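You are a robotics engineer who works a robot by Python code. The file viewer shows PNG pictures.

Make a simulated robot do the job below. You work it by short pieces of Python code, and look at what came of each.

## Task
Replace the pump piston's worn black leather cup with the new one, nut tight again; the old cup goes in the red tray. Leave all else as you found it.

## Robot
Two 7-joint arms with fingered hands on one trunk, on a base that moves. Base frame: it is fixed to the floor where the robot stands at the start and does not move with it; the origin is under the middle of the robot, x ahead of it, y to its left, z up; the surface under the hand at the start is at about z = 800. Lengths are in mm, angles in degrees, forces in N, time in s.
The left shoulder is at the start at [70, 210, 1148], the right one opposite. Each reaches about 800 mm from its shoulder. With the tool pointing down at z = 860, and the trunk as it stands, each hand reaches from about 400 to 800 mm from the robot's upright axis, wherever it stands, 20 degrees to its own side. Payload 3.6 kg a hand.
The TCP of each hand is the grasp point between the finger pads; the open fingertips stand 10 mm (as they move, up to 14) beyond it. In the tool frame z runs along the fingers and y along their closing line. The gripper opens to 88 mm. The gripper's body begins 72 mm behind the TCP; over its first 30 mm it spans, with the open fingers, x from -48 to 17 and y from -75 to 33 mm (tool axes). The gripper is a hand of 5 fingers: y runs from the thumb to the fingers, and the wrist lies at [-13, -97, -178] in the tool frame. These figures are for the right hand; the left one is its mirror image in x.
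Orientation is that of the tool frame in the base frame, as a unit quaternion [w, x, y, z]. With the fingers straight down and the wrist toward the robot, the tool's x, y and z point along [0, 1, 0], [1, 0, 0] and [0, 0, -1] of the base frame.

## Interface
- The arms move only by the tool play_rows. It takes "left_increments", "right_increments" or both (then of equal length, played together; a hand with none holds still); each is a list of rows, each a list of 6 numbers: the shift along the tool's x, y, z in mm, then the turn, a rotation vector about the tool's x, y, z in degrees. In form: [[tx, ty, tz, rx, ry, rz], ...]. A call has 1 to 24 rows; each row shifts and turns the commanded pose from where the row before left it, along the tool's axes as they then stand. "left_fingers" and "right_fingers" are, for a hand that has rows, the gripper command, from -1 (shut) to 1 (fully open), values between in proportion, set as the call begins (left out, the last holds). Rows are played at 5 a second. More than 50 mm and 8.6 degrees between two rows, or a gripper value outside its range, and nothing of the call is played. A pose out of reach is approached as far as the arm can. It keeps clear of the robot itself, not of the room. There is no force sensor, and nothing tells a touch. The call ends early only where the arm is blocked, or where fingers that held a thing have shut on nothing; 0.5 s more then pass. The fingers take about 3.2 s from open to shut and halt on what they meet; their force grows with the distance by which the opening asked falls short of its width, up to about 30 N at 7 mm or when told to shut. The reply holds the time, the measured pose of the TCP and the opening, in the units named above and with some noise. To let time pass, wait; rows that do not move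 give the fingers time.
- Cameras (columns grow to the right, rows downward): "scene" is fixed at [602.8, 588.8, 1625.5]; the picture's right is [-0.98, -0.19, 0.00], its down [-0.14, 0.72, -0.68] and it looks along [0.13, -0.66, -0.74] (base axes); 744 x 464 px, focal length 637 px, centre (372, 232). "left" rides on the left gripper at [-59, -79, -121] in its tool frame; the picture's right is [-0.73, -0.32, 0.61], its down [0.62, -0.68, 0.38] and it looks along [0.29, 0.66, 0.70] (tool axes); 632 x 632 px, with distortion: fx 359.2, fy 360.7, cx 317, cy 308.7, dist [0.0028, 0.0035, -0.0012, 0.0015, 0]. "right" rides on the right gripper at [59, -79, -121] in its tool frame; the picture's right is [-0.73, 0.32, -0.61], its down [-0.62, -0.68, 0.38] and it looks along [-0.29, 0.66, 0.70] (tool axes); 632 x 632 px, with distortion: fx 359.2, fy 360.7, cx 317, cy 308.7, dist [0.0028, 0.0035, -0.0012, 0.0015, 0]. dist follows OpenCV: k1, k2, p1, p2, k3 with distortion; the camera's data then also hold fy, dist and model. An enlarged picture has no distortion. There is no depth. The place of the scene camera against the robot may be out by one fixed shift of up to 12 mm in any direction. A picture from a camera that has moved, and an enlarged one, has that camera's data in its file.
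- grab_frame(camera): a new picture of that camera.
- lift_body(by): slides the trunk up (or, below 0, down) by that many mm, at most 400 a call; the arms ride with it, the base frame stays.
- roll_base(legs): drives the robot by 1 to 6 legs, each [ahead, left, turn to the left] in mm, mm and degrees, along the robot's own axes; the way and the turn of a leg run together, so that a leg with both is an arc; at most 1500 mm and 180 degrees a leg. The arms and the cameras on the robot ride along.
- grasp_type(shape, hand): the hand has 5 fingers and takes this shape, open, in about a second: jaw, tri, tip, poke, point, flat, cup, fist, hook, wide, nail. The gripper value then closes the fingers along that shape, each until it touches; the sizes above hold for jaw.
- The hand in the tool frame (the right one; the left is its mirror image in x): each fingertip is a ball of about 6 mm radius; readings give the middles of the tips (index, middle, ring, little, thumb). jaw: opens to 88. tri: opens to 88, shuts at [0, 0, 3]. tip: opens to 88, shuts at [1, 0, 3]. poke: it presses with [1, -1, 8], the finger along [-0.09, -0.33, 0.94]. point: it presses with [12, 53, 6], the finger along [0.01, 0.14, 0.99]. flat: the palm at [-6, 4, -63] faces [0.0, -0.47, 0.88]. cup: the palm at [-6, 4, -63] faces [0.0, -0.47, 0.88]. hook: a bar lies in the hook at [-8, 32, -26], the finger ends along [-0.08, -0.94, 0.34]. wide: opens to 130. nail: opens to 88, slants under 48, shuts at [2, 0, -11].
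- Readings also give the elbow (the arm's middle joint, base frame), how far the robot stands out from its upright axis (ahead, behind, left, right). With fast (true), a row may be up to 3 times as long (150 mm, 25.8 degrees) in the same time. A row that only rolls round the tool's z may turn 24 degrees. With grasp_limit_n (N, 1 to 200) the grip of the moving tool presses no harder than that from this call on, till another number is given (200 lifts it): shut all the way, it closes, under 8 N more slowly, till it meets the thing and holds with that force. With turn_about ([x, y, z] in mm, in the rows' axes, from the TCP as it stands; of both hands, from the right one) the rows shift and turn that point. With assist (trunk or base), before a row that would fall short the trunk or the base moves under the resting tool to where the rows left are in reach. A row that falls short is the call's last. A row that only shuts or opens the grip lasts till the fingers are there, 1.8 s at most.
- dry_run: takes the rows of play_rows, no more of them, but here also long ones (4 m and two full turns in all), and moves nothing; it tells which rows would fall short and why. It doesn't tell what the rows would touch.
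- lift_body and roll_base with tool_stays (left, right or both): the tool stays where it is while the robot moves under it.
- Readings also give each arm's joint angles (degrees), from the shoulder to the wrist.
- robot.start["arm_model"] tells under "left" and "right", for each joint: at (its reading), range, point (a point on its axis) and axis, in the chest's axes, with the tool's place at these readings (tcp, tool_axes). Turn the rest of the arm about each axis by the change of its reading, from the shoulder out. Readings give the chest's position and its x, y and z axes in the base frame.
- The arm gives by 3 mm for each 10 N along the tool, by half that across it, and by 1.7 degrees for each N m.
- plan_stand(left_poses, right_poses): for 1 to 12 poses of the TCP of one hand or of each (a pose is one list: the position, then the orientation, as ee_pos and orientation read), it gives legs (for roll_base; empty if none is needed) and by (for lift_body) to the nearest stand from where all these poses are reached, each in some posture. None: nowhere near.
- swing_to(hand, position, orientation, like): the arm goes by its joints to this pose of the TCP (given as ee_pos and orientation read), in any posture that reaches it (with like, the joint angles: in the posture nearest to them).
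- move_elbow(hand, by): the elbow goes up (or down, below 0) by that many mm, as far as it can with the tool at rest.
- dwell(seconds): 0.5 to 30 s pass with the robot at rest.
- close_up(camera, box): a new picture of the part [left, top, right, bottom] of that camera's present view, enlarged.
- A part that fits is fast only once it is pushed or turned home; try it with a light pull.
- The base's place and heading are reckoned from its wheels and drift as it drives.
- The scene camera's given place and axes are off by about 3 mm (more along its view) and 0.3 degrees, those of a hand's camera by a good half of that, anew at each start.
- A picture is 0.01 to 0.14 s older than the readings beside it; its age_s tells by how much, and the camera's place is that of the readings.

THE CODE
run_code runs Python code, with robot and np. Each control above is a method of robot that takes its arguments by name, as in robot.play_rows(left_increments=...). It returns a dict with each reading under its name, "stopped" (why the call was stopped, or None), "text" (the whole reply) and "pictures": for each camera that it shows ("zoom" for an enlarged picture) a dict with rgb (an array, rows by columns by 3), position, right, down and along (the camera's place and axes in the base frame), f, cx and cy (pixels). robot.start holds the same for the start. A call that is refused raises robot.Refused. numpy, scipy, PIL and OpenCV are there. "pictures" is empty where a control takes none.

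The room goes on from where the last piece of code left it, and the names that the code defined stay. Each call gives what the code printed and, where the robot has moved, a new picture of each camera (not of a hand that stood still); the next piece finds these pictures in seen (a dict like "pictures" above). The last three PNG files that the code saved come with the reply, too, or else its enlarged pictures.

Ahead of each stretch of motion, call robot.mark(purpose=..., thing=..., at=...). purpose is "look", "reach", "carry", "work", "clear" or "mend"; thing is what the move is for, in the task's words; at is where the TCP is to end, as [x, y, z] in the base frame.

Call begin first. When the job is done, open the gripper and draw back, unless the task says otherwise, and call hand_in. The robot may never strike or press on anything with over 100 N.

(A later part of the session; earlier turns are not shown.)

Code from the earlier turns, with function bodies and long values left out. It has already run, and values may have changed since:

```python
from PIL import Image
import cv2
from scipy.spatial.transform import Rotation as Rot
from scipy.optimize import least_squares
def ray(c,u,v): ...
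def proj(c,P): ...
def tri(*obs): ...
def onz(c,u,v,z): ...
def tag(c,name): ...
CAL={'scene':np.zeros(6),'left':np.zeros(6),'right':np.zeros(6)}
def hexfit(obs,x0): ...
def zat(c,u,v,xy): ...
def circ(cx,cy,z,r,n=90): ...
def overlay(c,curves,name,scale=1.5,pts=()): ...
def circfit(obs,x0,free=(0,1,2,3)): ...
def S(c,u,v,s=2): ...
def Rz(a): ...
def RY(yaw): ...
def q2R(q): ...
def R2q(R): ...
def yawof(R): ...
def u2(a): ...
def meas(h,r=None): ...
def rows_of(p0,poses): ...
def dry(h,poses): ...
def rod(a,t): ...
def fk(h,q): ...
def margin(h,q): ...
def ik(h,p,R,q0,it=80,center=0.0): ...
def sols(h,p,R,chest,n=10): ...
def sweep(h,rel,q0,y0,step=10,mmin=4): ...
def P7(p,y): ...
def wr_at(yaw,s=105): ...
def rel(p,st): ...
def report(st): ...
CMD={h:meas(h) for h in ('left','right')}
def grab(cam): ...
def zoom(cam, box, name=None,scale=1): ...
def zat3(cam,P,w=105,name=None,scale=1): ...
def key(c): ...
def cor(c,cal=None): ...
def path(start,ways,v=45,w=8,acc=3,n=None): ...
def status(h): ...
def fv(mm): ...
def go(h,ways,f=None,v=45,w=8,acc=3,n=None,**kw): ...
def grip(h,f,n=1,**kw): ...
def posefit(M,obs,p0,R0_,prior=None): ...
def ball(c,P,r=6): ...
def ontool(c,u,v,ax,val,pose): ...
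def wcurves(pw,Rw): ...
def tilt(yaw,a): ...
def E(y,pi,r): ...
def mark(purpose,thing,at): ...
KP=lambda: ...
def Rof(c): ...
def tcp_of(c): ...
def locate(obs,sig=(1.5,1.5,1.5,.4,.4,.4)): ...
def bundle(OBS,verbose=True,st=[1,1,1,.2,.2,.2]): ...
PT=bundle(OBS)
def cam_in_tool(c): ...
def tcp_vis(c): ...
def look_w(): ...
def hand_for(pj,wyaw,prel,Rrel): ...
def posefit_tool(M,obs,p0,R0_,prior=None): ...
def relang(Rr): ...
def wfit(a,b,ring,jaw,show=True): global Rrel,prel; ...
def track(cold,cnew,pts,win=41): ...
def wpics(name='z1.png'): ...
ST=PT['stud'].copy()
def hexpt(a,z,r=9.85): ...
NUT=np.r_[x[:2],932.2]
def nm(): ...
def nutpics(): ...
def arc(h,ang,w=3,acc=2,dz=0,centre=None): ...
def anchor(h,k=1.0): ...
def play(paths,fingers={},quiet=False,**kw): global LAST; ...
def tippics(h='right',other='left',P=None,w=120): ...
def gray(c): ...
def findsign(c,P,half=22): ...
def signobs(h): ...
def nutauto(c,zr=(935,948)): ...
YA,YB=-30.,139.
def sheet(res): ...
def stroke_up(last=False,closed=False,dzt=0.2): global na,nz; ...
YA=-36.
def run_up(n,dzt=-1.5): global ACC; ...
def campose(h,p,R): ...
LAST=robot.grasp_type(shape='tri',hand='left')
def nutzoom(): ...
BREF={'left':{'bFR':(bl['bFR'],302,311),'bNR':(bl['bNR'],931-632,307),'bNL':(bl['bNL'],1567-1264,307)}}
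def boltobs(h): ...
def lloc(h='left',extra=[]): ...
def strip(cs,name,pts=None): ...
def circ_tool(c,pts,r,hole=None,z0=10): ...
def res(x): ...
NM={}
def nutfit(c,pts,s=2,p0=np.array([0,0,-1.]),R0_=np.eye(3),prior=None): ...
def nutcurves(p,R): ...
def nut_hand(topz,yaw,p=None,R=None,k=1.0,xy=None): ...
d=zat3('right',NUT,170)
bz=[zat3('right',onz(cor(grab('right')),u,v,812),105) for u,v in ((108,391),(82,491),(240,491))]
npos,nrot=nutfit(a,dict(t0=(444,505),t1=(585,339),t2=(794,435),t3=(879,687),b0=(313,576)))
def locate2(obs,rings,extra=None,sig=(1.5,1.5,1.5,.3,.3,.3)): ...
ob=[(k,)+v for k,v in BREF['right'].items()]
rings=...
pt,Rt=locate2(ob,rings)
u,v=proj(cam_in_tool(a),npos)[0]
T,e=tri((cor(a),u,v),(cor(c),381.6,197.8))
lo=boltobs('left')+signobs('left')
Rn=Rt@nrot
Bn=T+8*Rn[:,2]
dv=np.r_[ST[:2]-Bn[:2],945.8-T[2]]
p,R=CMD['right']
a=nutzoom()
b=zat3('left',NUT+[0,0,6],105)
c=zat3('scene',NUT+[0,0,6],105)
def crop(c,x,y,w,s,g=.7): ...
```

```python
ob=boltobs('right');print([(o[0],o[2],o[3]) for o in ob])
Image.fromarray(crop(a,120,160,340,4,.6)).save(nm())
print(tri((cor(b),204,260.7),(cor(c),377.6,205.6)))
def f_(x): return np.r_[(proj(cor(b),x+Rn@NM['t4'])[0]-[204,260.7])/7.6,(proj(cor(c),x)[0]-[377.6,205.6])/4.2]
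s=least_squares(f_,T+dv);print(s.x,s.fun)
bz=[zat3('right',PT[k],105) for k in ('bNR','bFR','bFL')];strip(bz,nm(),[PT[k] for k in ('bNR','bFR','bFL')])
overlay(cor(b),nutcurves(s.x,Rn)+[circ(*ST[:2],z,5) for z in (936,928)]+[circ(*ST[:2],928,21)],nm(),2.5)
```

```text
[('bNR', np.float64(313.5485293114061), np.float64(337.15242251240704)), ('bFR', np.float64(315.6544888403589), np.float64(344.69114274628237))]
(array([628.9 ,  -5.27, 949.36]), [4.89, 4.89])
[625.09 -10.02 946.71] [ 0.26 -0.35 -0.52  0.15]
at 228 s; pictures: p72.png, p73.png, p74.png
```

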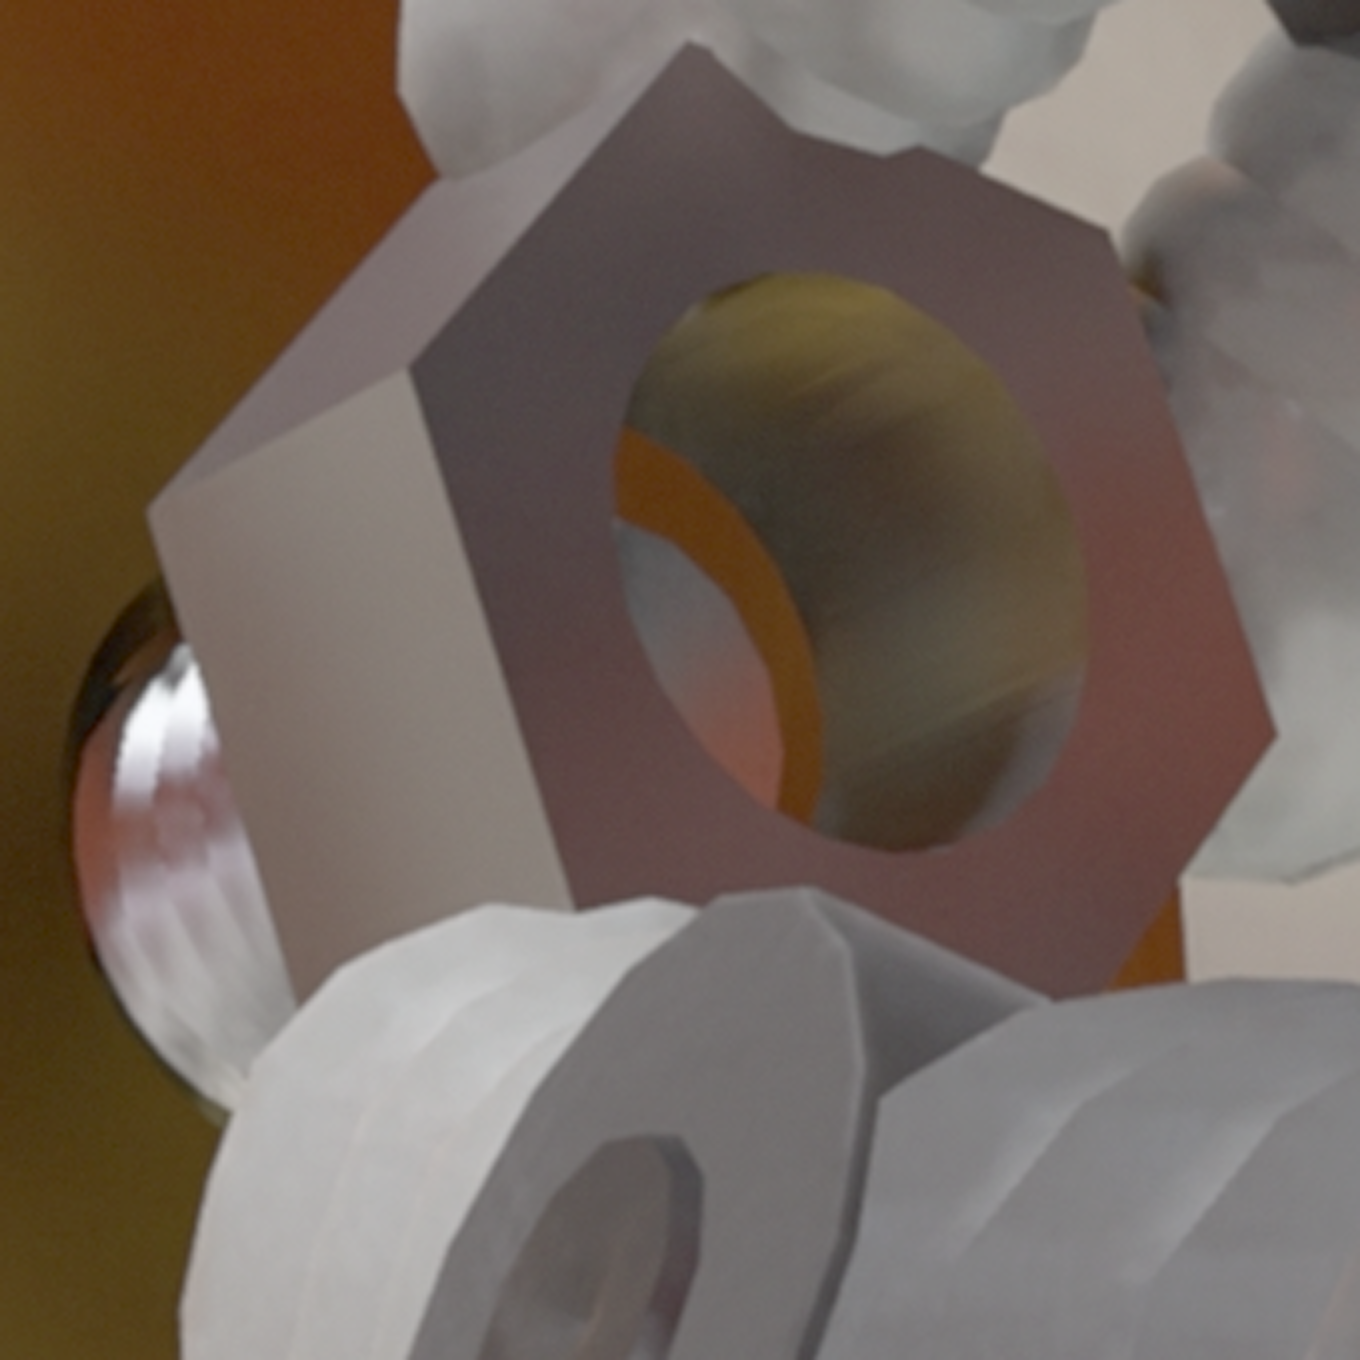

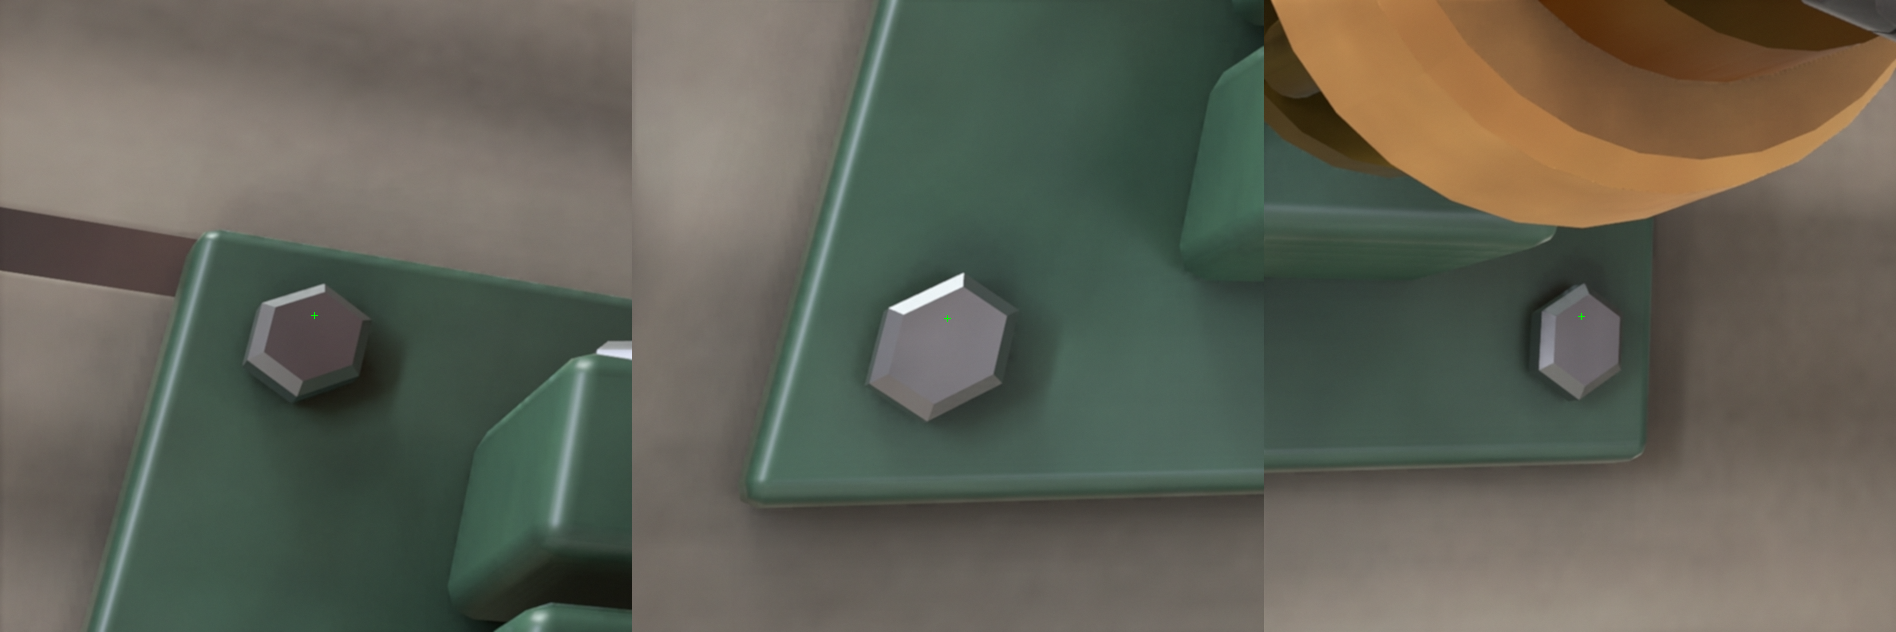

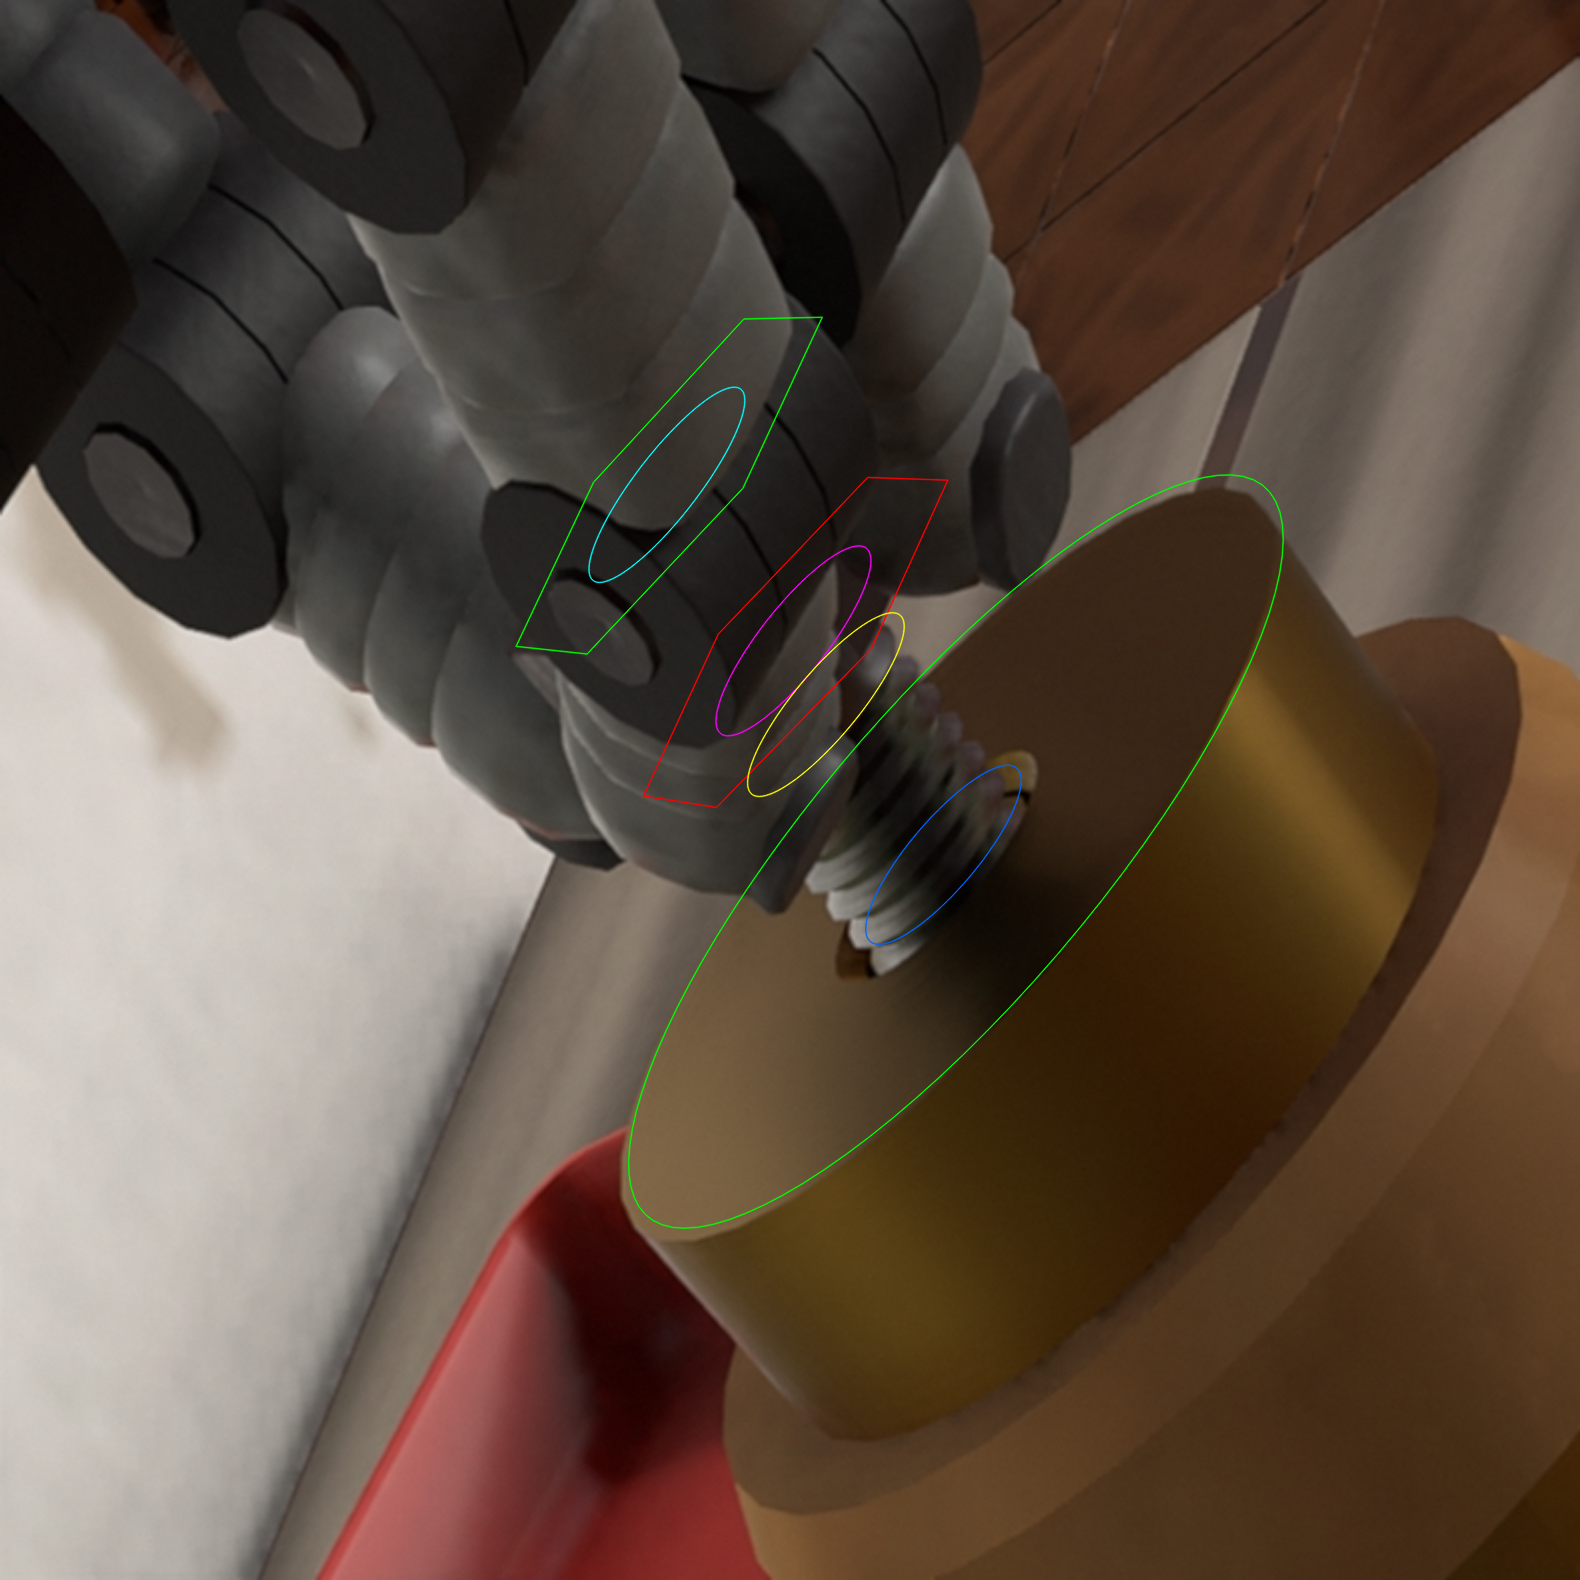

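```python
ob=ob+[('bFL',bz[2],322.3,338.3)]
rings=[(ST,3.74,.05,.03,[(a,120+(u+.5)/4-.5,160+(v+.5)/4-.5) for u,v in ((615,517),(675,541),(732,597),(769,665),(784,748),(777,805))])]
pt,Rt=locate2(ob,rings)
u,v=proj(cam_in_tool(a),npos)[0]
T,e=tri((cor(a),u,v),(cor(c),377.6,205.6));print('tcp',pt,CMD['right'][0],T,e,'in tool',Rt.T@(T-pt),'bottom',T+8*(Rt@nrot)[:,2])
```

```text
station [-1.85 -0.7  -0.8   0.48  0.2  -0.05  0.    0.01  0.  ] res [ 0.5  -1.06  0.01  0.88  0.05 -0.12  0.05  0.16  0.13 -0.02  0.18 -0.07  0.05  0.11  0.26]
tcp [625.79  -9.13 945.05] [627.37  -8.52 943.82] [624.95 -10.85 946.06] [0.3, 0.3] in tool [ 1.79 -0.63 -1.04] bottom [624.83 -10.99 938.06]
at 228 s; pictures: none, as the robot has not moved
```

```python
dv=np.array([.9,.65,-5.2])
p,R=CMD['right'];go('right',[(p+dv*[1,1,.25],R),(p+dv,R)],v=1.5,acc=1)
a=nutzoom();b=zat3('left',NUT+[0,0,6],105);c=zat3('scene',NUT+[0,0,6],105);strip([a,b,c],nm(),[ST])
overlay(a,[],nm(),2)
overlay(cor(c),nutcurves(np.r_[NUT[:2],942],Rn),nm(),2.5)
```

```text
right t 229.4 pos [628.8  -6.9 940. ] yaw 132.58 err [0.53 0.97 1.38] [-0.12 -0.22 -0.4 ] w 8.6 q [  96.   30. -106.   83.  138.  -76.  -91.] stop None
at 229 s; pictures: scene, right, p75.png, p76.png, p77.png
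```

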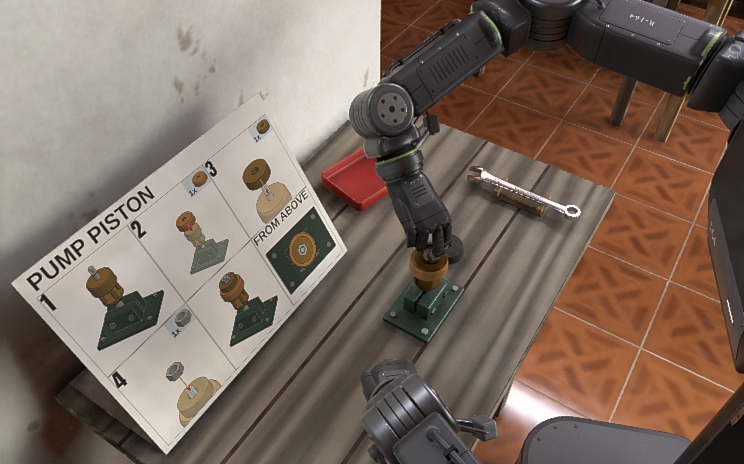

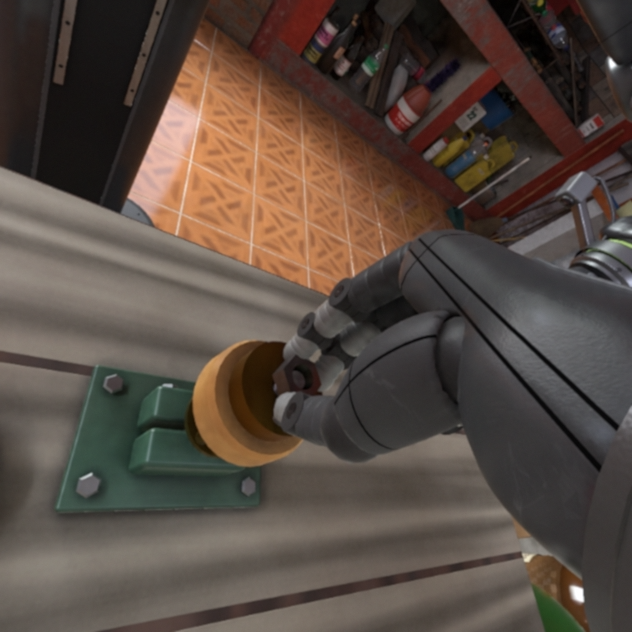

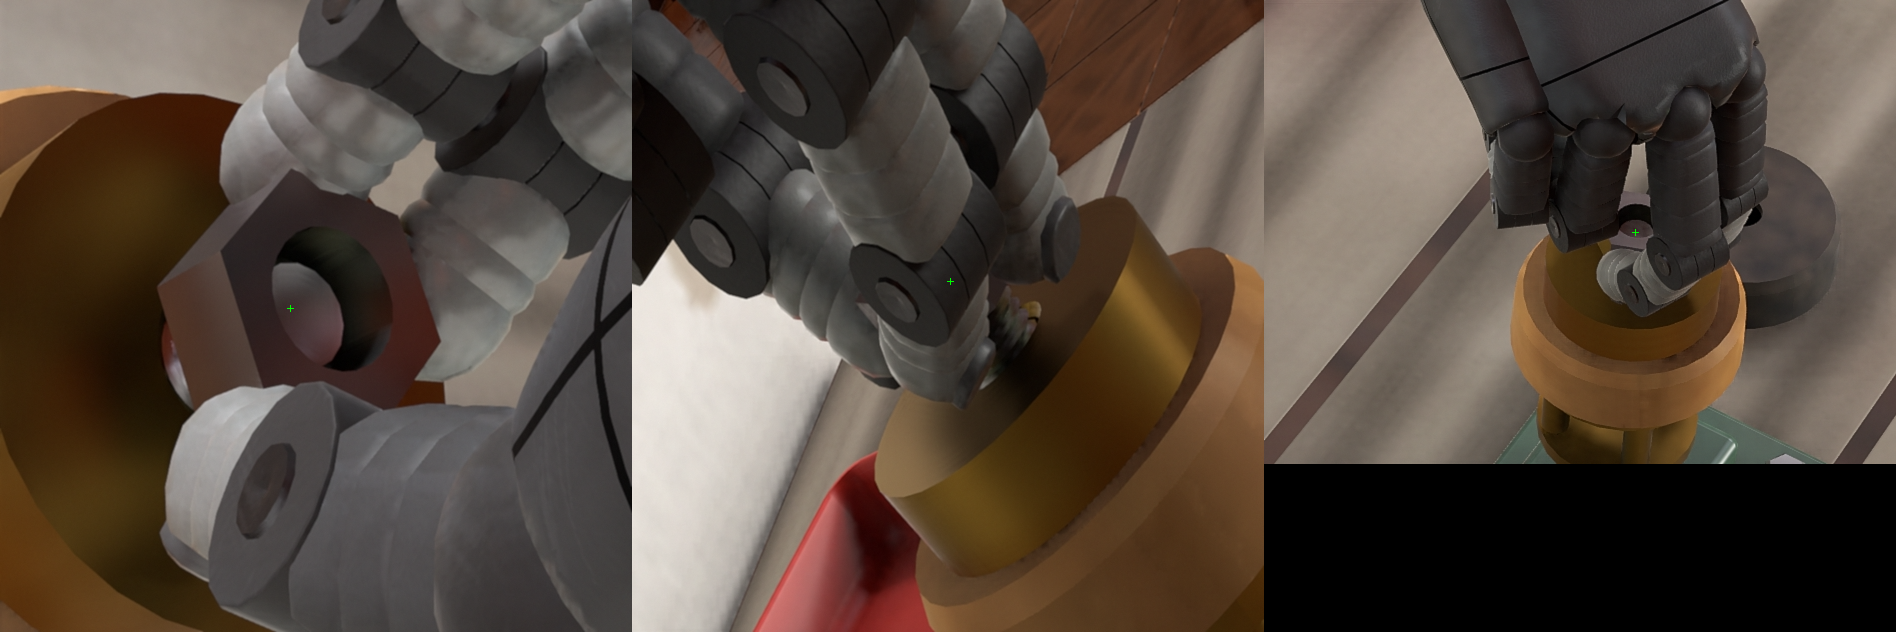

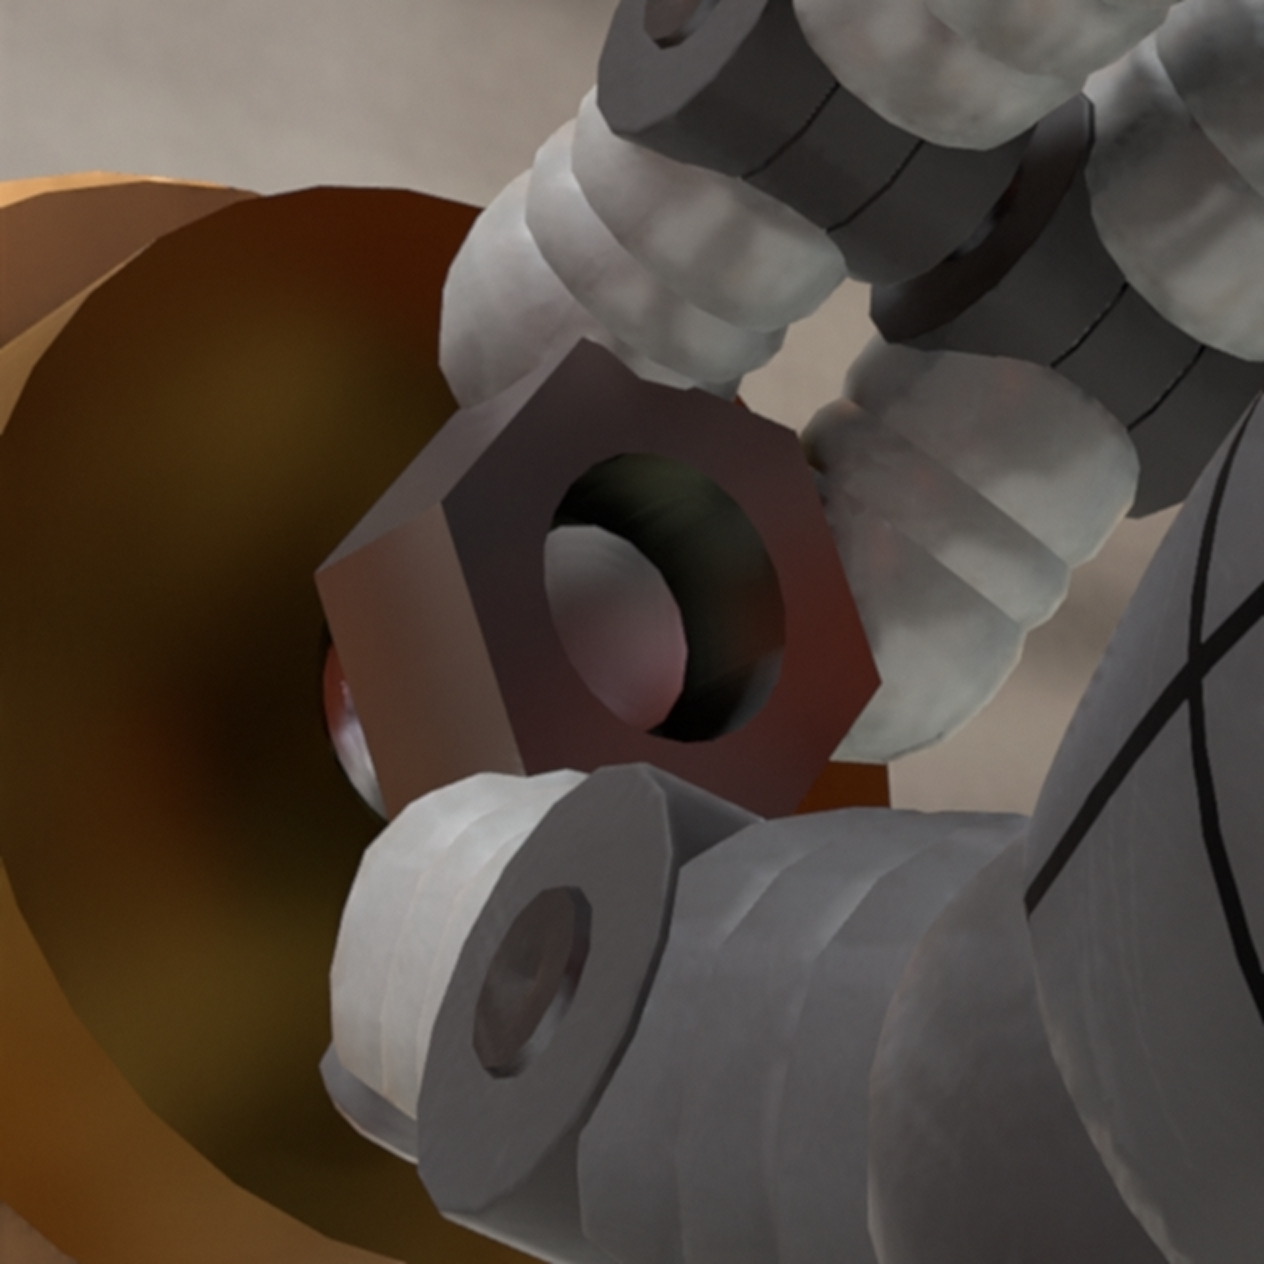

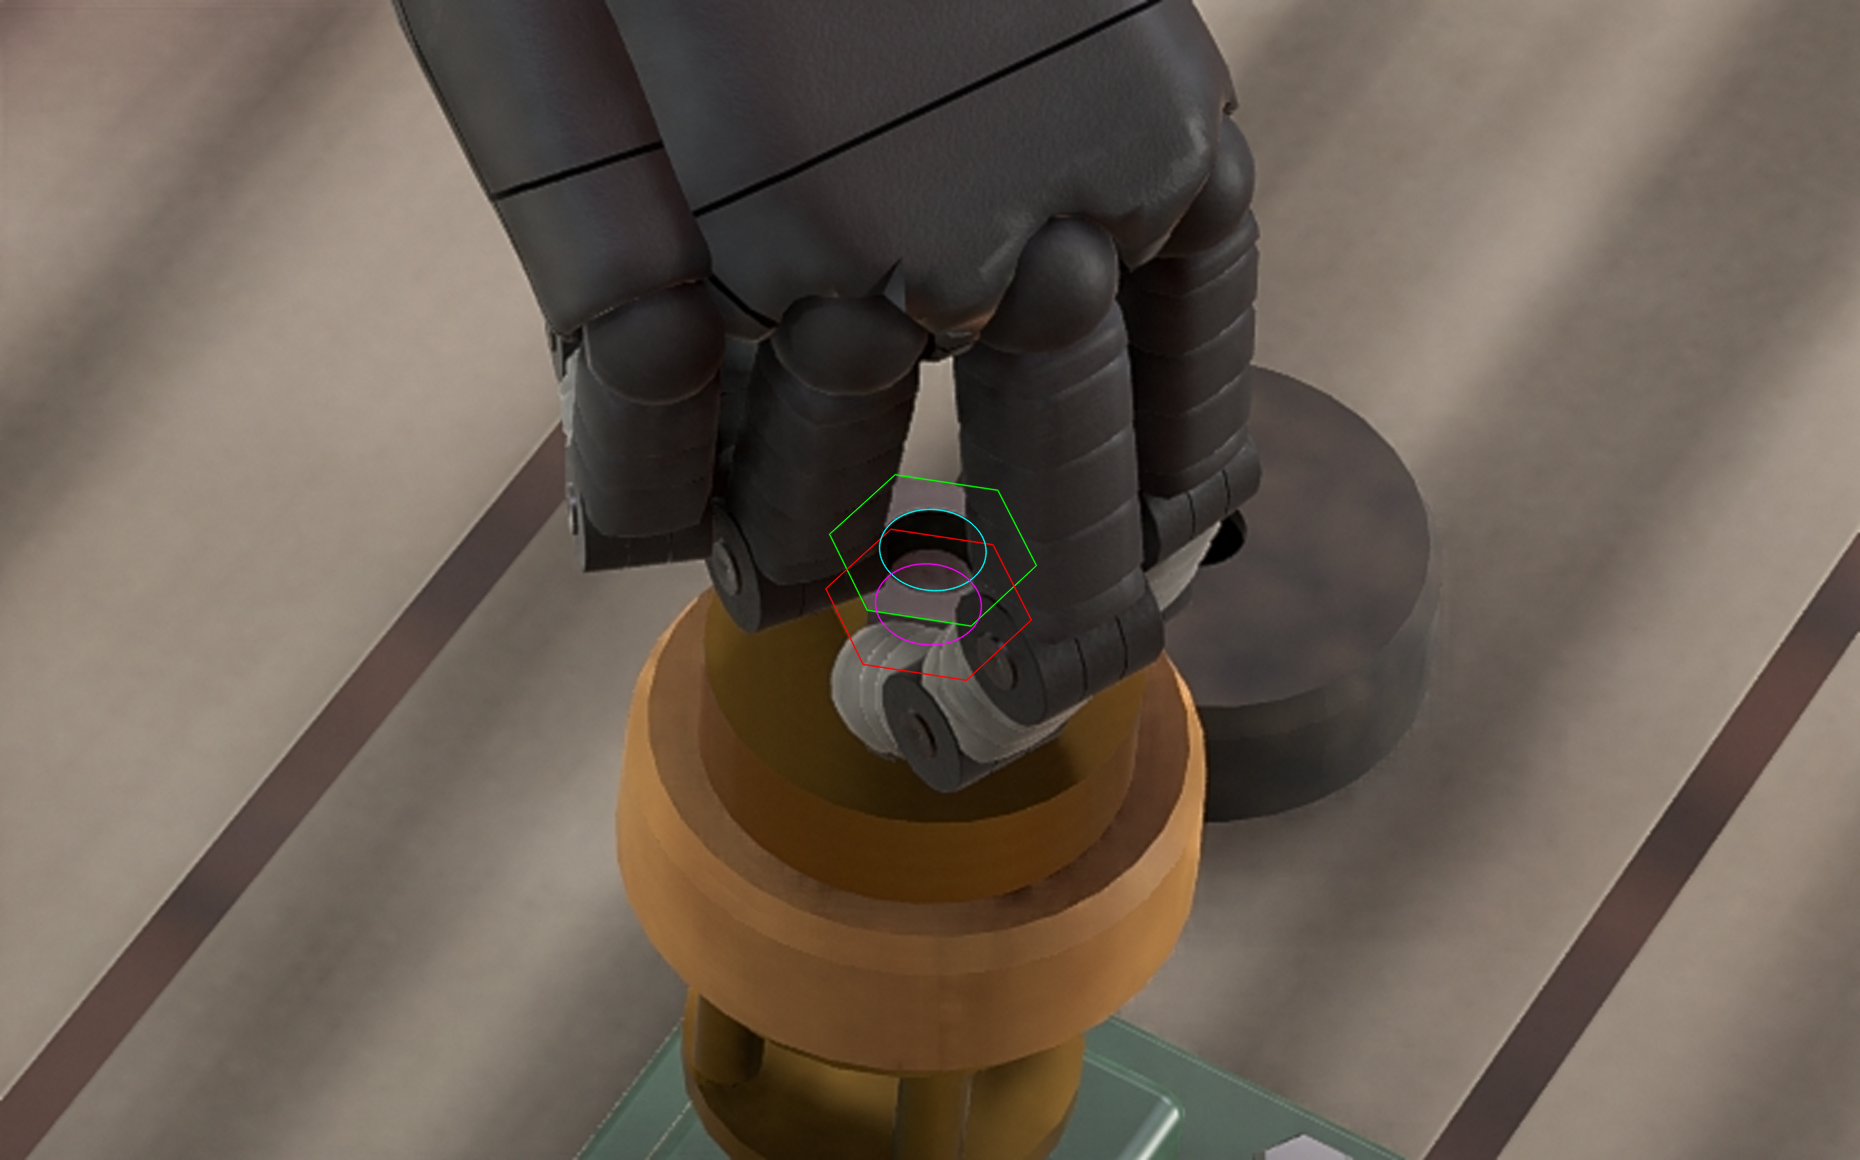

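```python
p,R=CMD['right'];AX=p+R@[1.65,-.8,3.2];print(AX,YA,YB)
ps=arc('right',-171,8.2,2,dz=-1.2,centre=AX)
ps=[(q+np.array([-.7,0,0])*(i+1)/len(ps),Q) for i,(q,Q) in enumerate(ps)];AX=AX+[-.7,0,0]
mark('work','nut',ps[-1][0])
play({'right':ps})
a=nutzoom();b=zat3('left',NUT+[0,0,6],105);c=zat3('scene',NUT+[0,0,6],105);strip([a,b,c],nm(),[ST])
overlay(a,[],nm(),2);print(nutauto(c),LAST['right_fingertips'])
```

```text
[627.44  -9.47 935.4 ] -36.0 139.0
right t 234.2 pos [624.2  -9.4 938.7] yaw -38.08 err [-1.98  1.78  1.28] [ 0.26  0.05 -0.04] w 8.6 q [ 123.    9. -130.  117.   78.  -77.  143.] stop None
(941.2, 10.0, 29.6) [[6.9, 10.7, 3.8], [-7.7, 7.6, 3.7], [-21.0, -2.7, -54.8], [-30.9, -4.1, -59.1], [-0.1, -13.6, 1.8]]
at 234 s; pictures: scene, right, p78.png, p79.png
```

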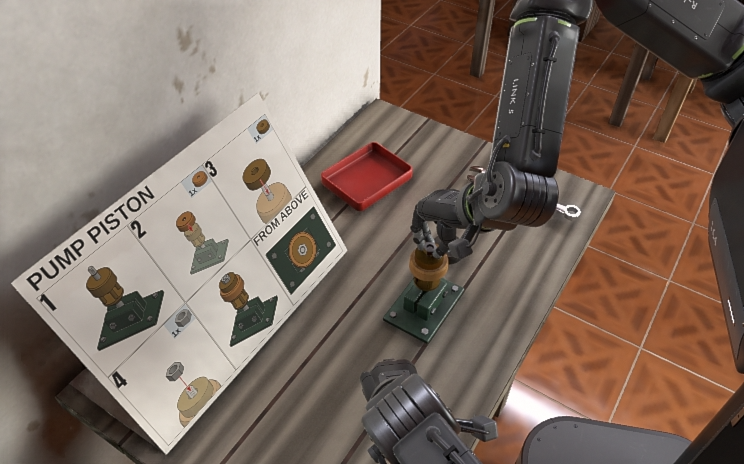

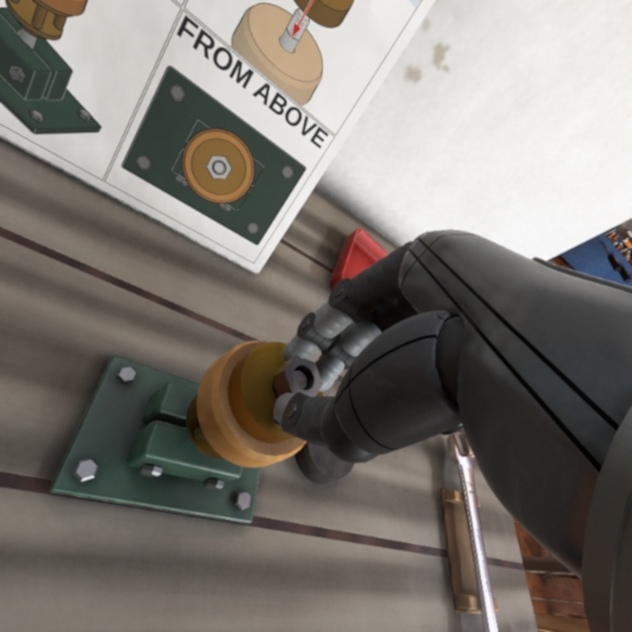

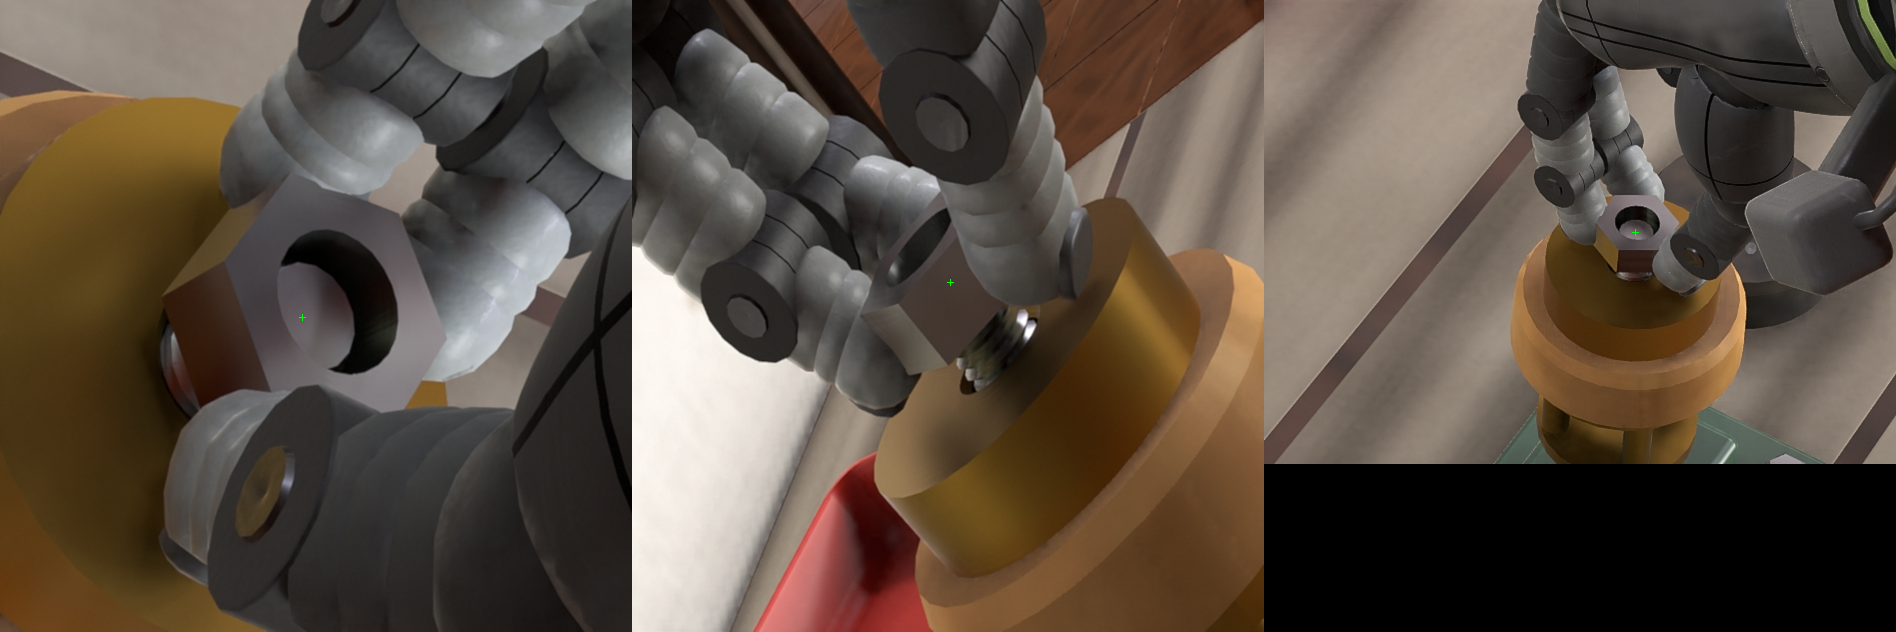

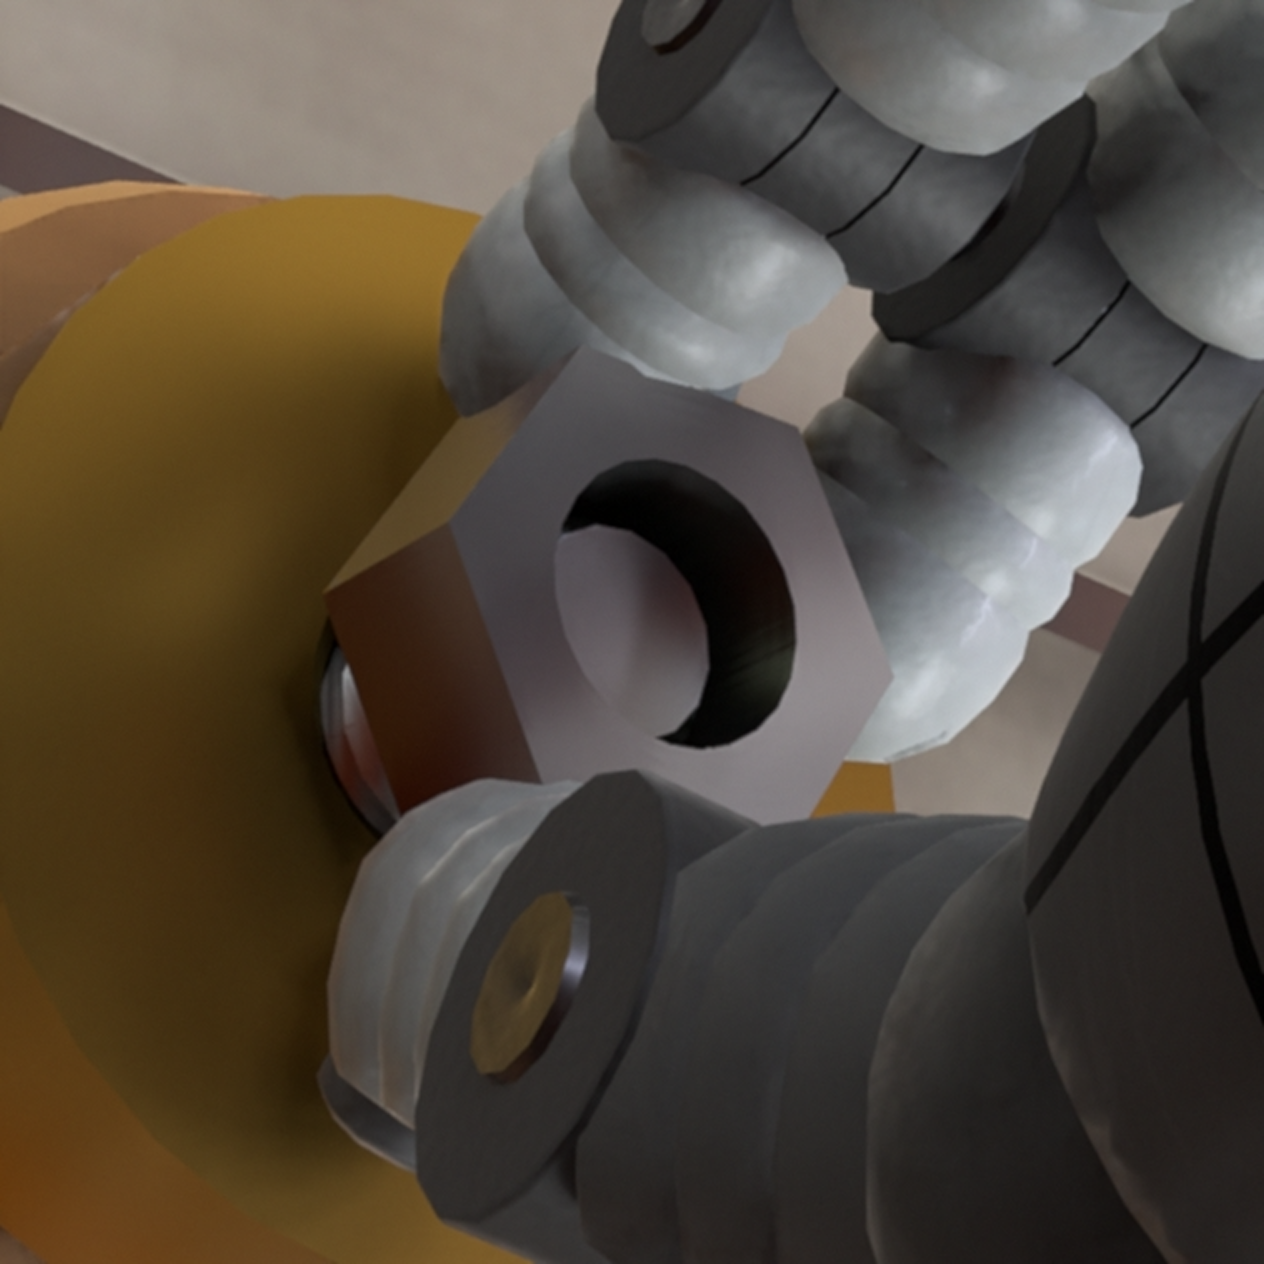

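```python
ob=signobs('right');print([o[0] for o in ob])
nz,na=941.2,10.0
ob+=[(hexpt(na+60*k,nz,9.9),)+S(a,*q) for k,q in zip((1,0,-1,-2),((450,524),(581,346),(799,428),(892,678)))]
rings=[(ST,3.74,.05,.2,[S(a,*q) for q in ((600,525),(660,548),(700,605),(708,665),(695,710))])]
pt,Rt=locate2(ob,rings);print(pt,CMD['right'][0],CMD['right'][0]-pt,np.degrees(Rot.from_matrix(Rt@CMD['right'][1].T).as_rotvec()),AX)
```

```text
['sC', 'sTL', 'sBR', 'sBL', 'sTR']
station [-0.05  0.85  0.36 -0.04  0.19  0.    0.01 -0.03  0.44] res [-0.22 -0.01 -0.6   0.17  0.31 -0.22  0.37  0.21 -0.06 -0.26 -0.23 -1.78  1.52 -0.24  0.17  0.68  0.26  0.74  0.17 -0.58  2.18 -0.37  0.77  0.9   0.04 -0.04]
[625.36 -11.23 940.23] [626.18 -11.18 937.42] [ 0.82  0.05 -2.81] [0.1  0.15 0.05] [626.74  -9.47 935.4 ]
at 234 s; pictures: 856_zoom.png, 858_zoom.png, 860_zoom.png
```

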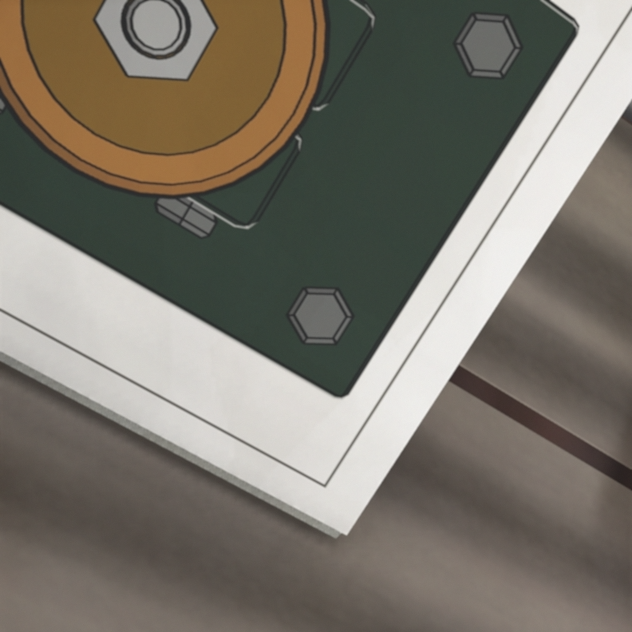

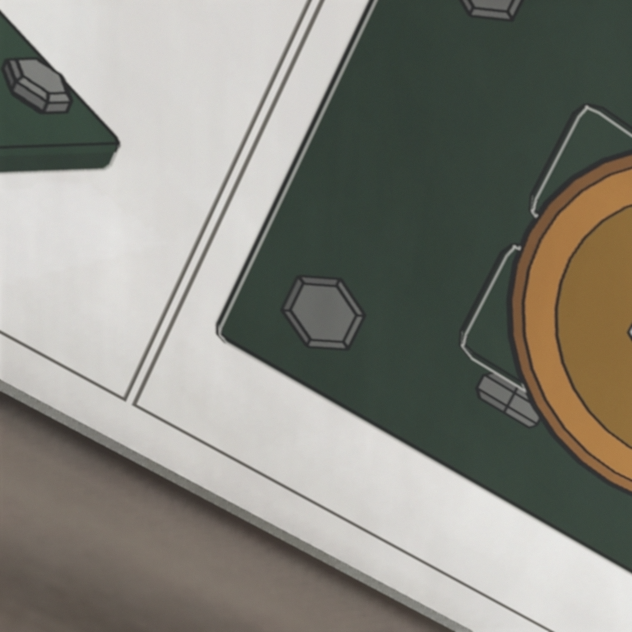

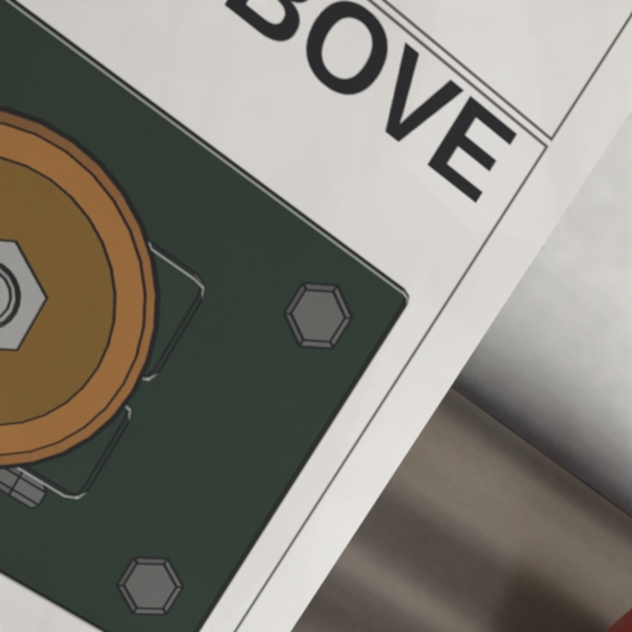

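```python
AXC=NUT[:2]+[1.1,.3]
def stroke_down(yend=-38,zmin=938.3,dzt=-2.3):
    global nz,na
    ys=(na-108-90)%60+90;ys=min(ys,139.)
    z=max(zmin,nz+dzt);P=np.r_[AXC,z];y0=yawof(CMD['right'][1])
    mark('work','nut',P)
    ph=[CMD['right']]+path(CMD['right'],[(P,RY(y0))],v=3,w=8,acc=1,n=2)
    keep=CMD['right'];CMD['right']=ph[-1];back=[(P,Q) for q,Q in arc('right',ys-y0,23,2)];CMD['right']=keep
    play({'right':ph+back},{'right':fv(30)},quiet=True)
    play({'right':[CMD['right']]*3},{'right':-1},quiet=True)
    w0=LAST['right_width']
    if not 8<w0<21: raise RuntimeError('width %s'%w0)
    play({'right':[(P,Q) for q,Q in arc('right',yend-ys,20,3)]},quiet=True)
    print('start',ys,'w',w0,LAST['right_width'],np.array(LAST['right_fingertips'])[[0,1,4]].tolist(),'t',LAST['t'],meas('right')[0],yawof(meas('right')[1]))
    a=zat3('left',NUT+[0,0,6],105)
    s=zat3('scene',NUT+[0,0,6],105);z_,a_,q=nutauto(s);print('  nut',z_,a_,q,'drop',round(nz-z_,2));nz,na=z_,a_
    return a,s
DOWN=171
def run_down(n,**kw):
    global DOWN
    res=[]
    try:
        for i in range(n):
            z0,a0=nz,na;res.append(stroke_down(**kw))
            est=(z0-nz)*240;d=(a0-na)%60;d+=60*round((est-d)/60);DOWN+=d;print('  turned',d,'total',DOWN,'expected top',941.95-DOWN/240)
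            if not .45<z0-nz<1.1:break
    finally:
        if res:sheet(res)
run_down(2)
```

```text
start 139.0 w 8.8 9.7 [[6.5, 7.2, 4.0], [-6.7, 11.0, 4.4], [0.8, -13.7, 1.6]] t 243.5 [628.1  -6.7 940.4] -37.89522765153393
  nut 940.6 39.0 24.1 drop 0.6
  turned 151.0 total 322.0 expected top 940.6083333333333
start 111.0 w 13.7 11.6 [[7.1, 10.0, 2.3], [-8.0, 8.1, 2.9], [-1.1, -14.5, 2.3]] t 252.3 [625.2  -9.5 938.9] -38.04852556421925
  nut 940.0 14.0 33.5 drop 0.6
  turned 145.0 total 467.0 expected top 940.0041666666667
at 252 s; pictures: scene, right, p80.png
```

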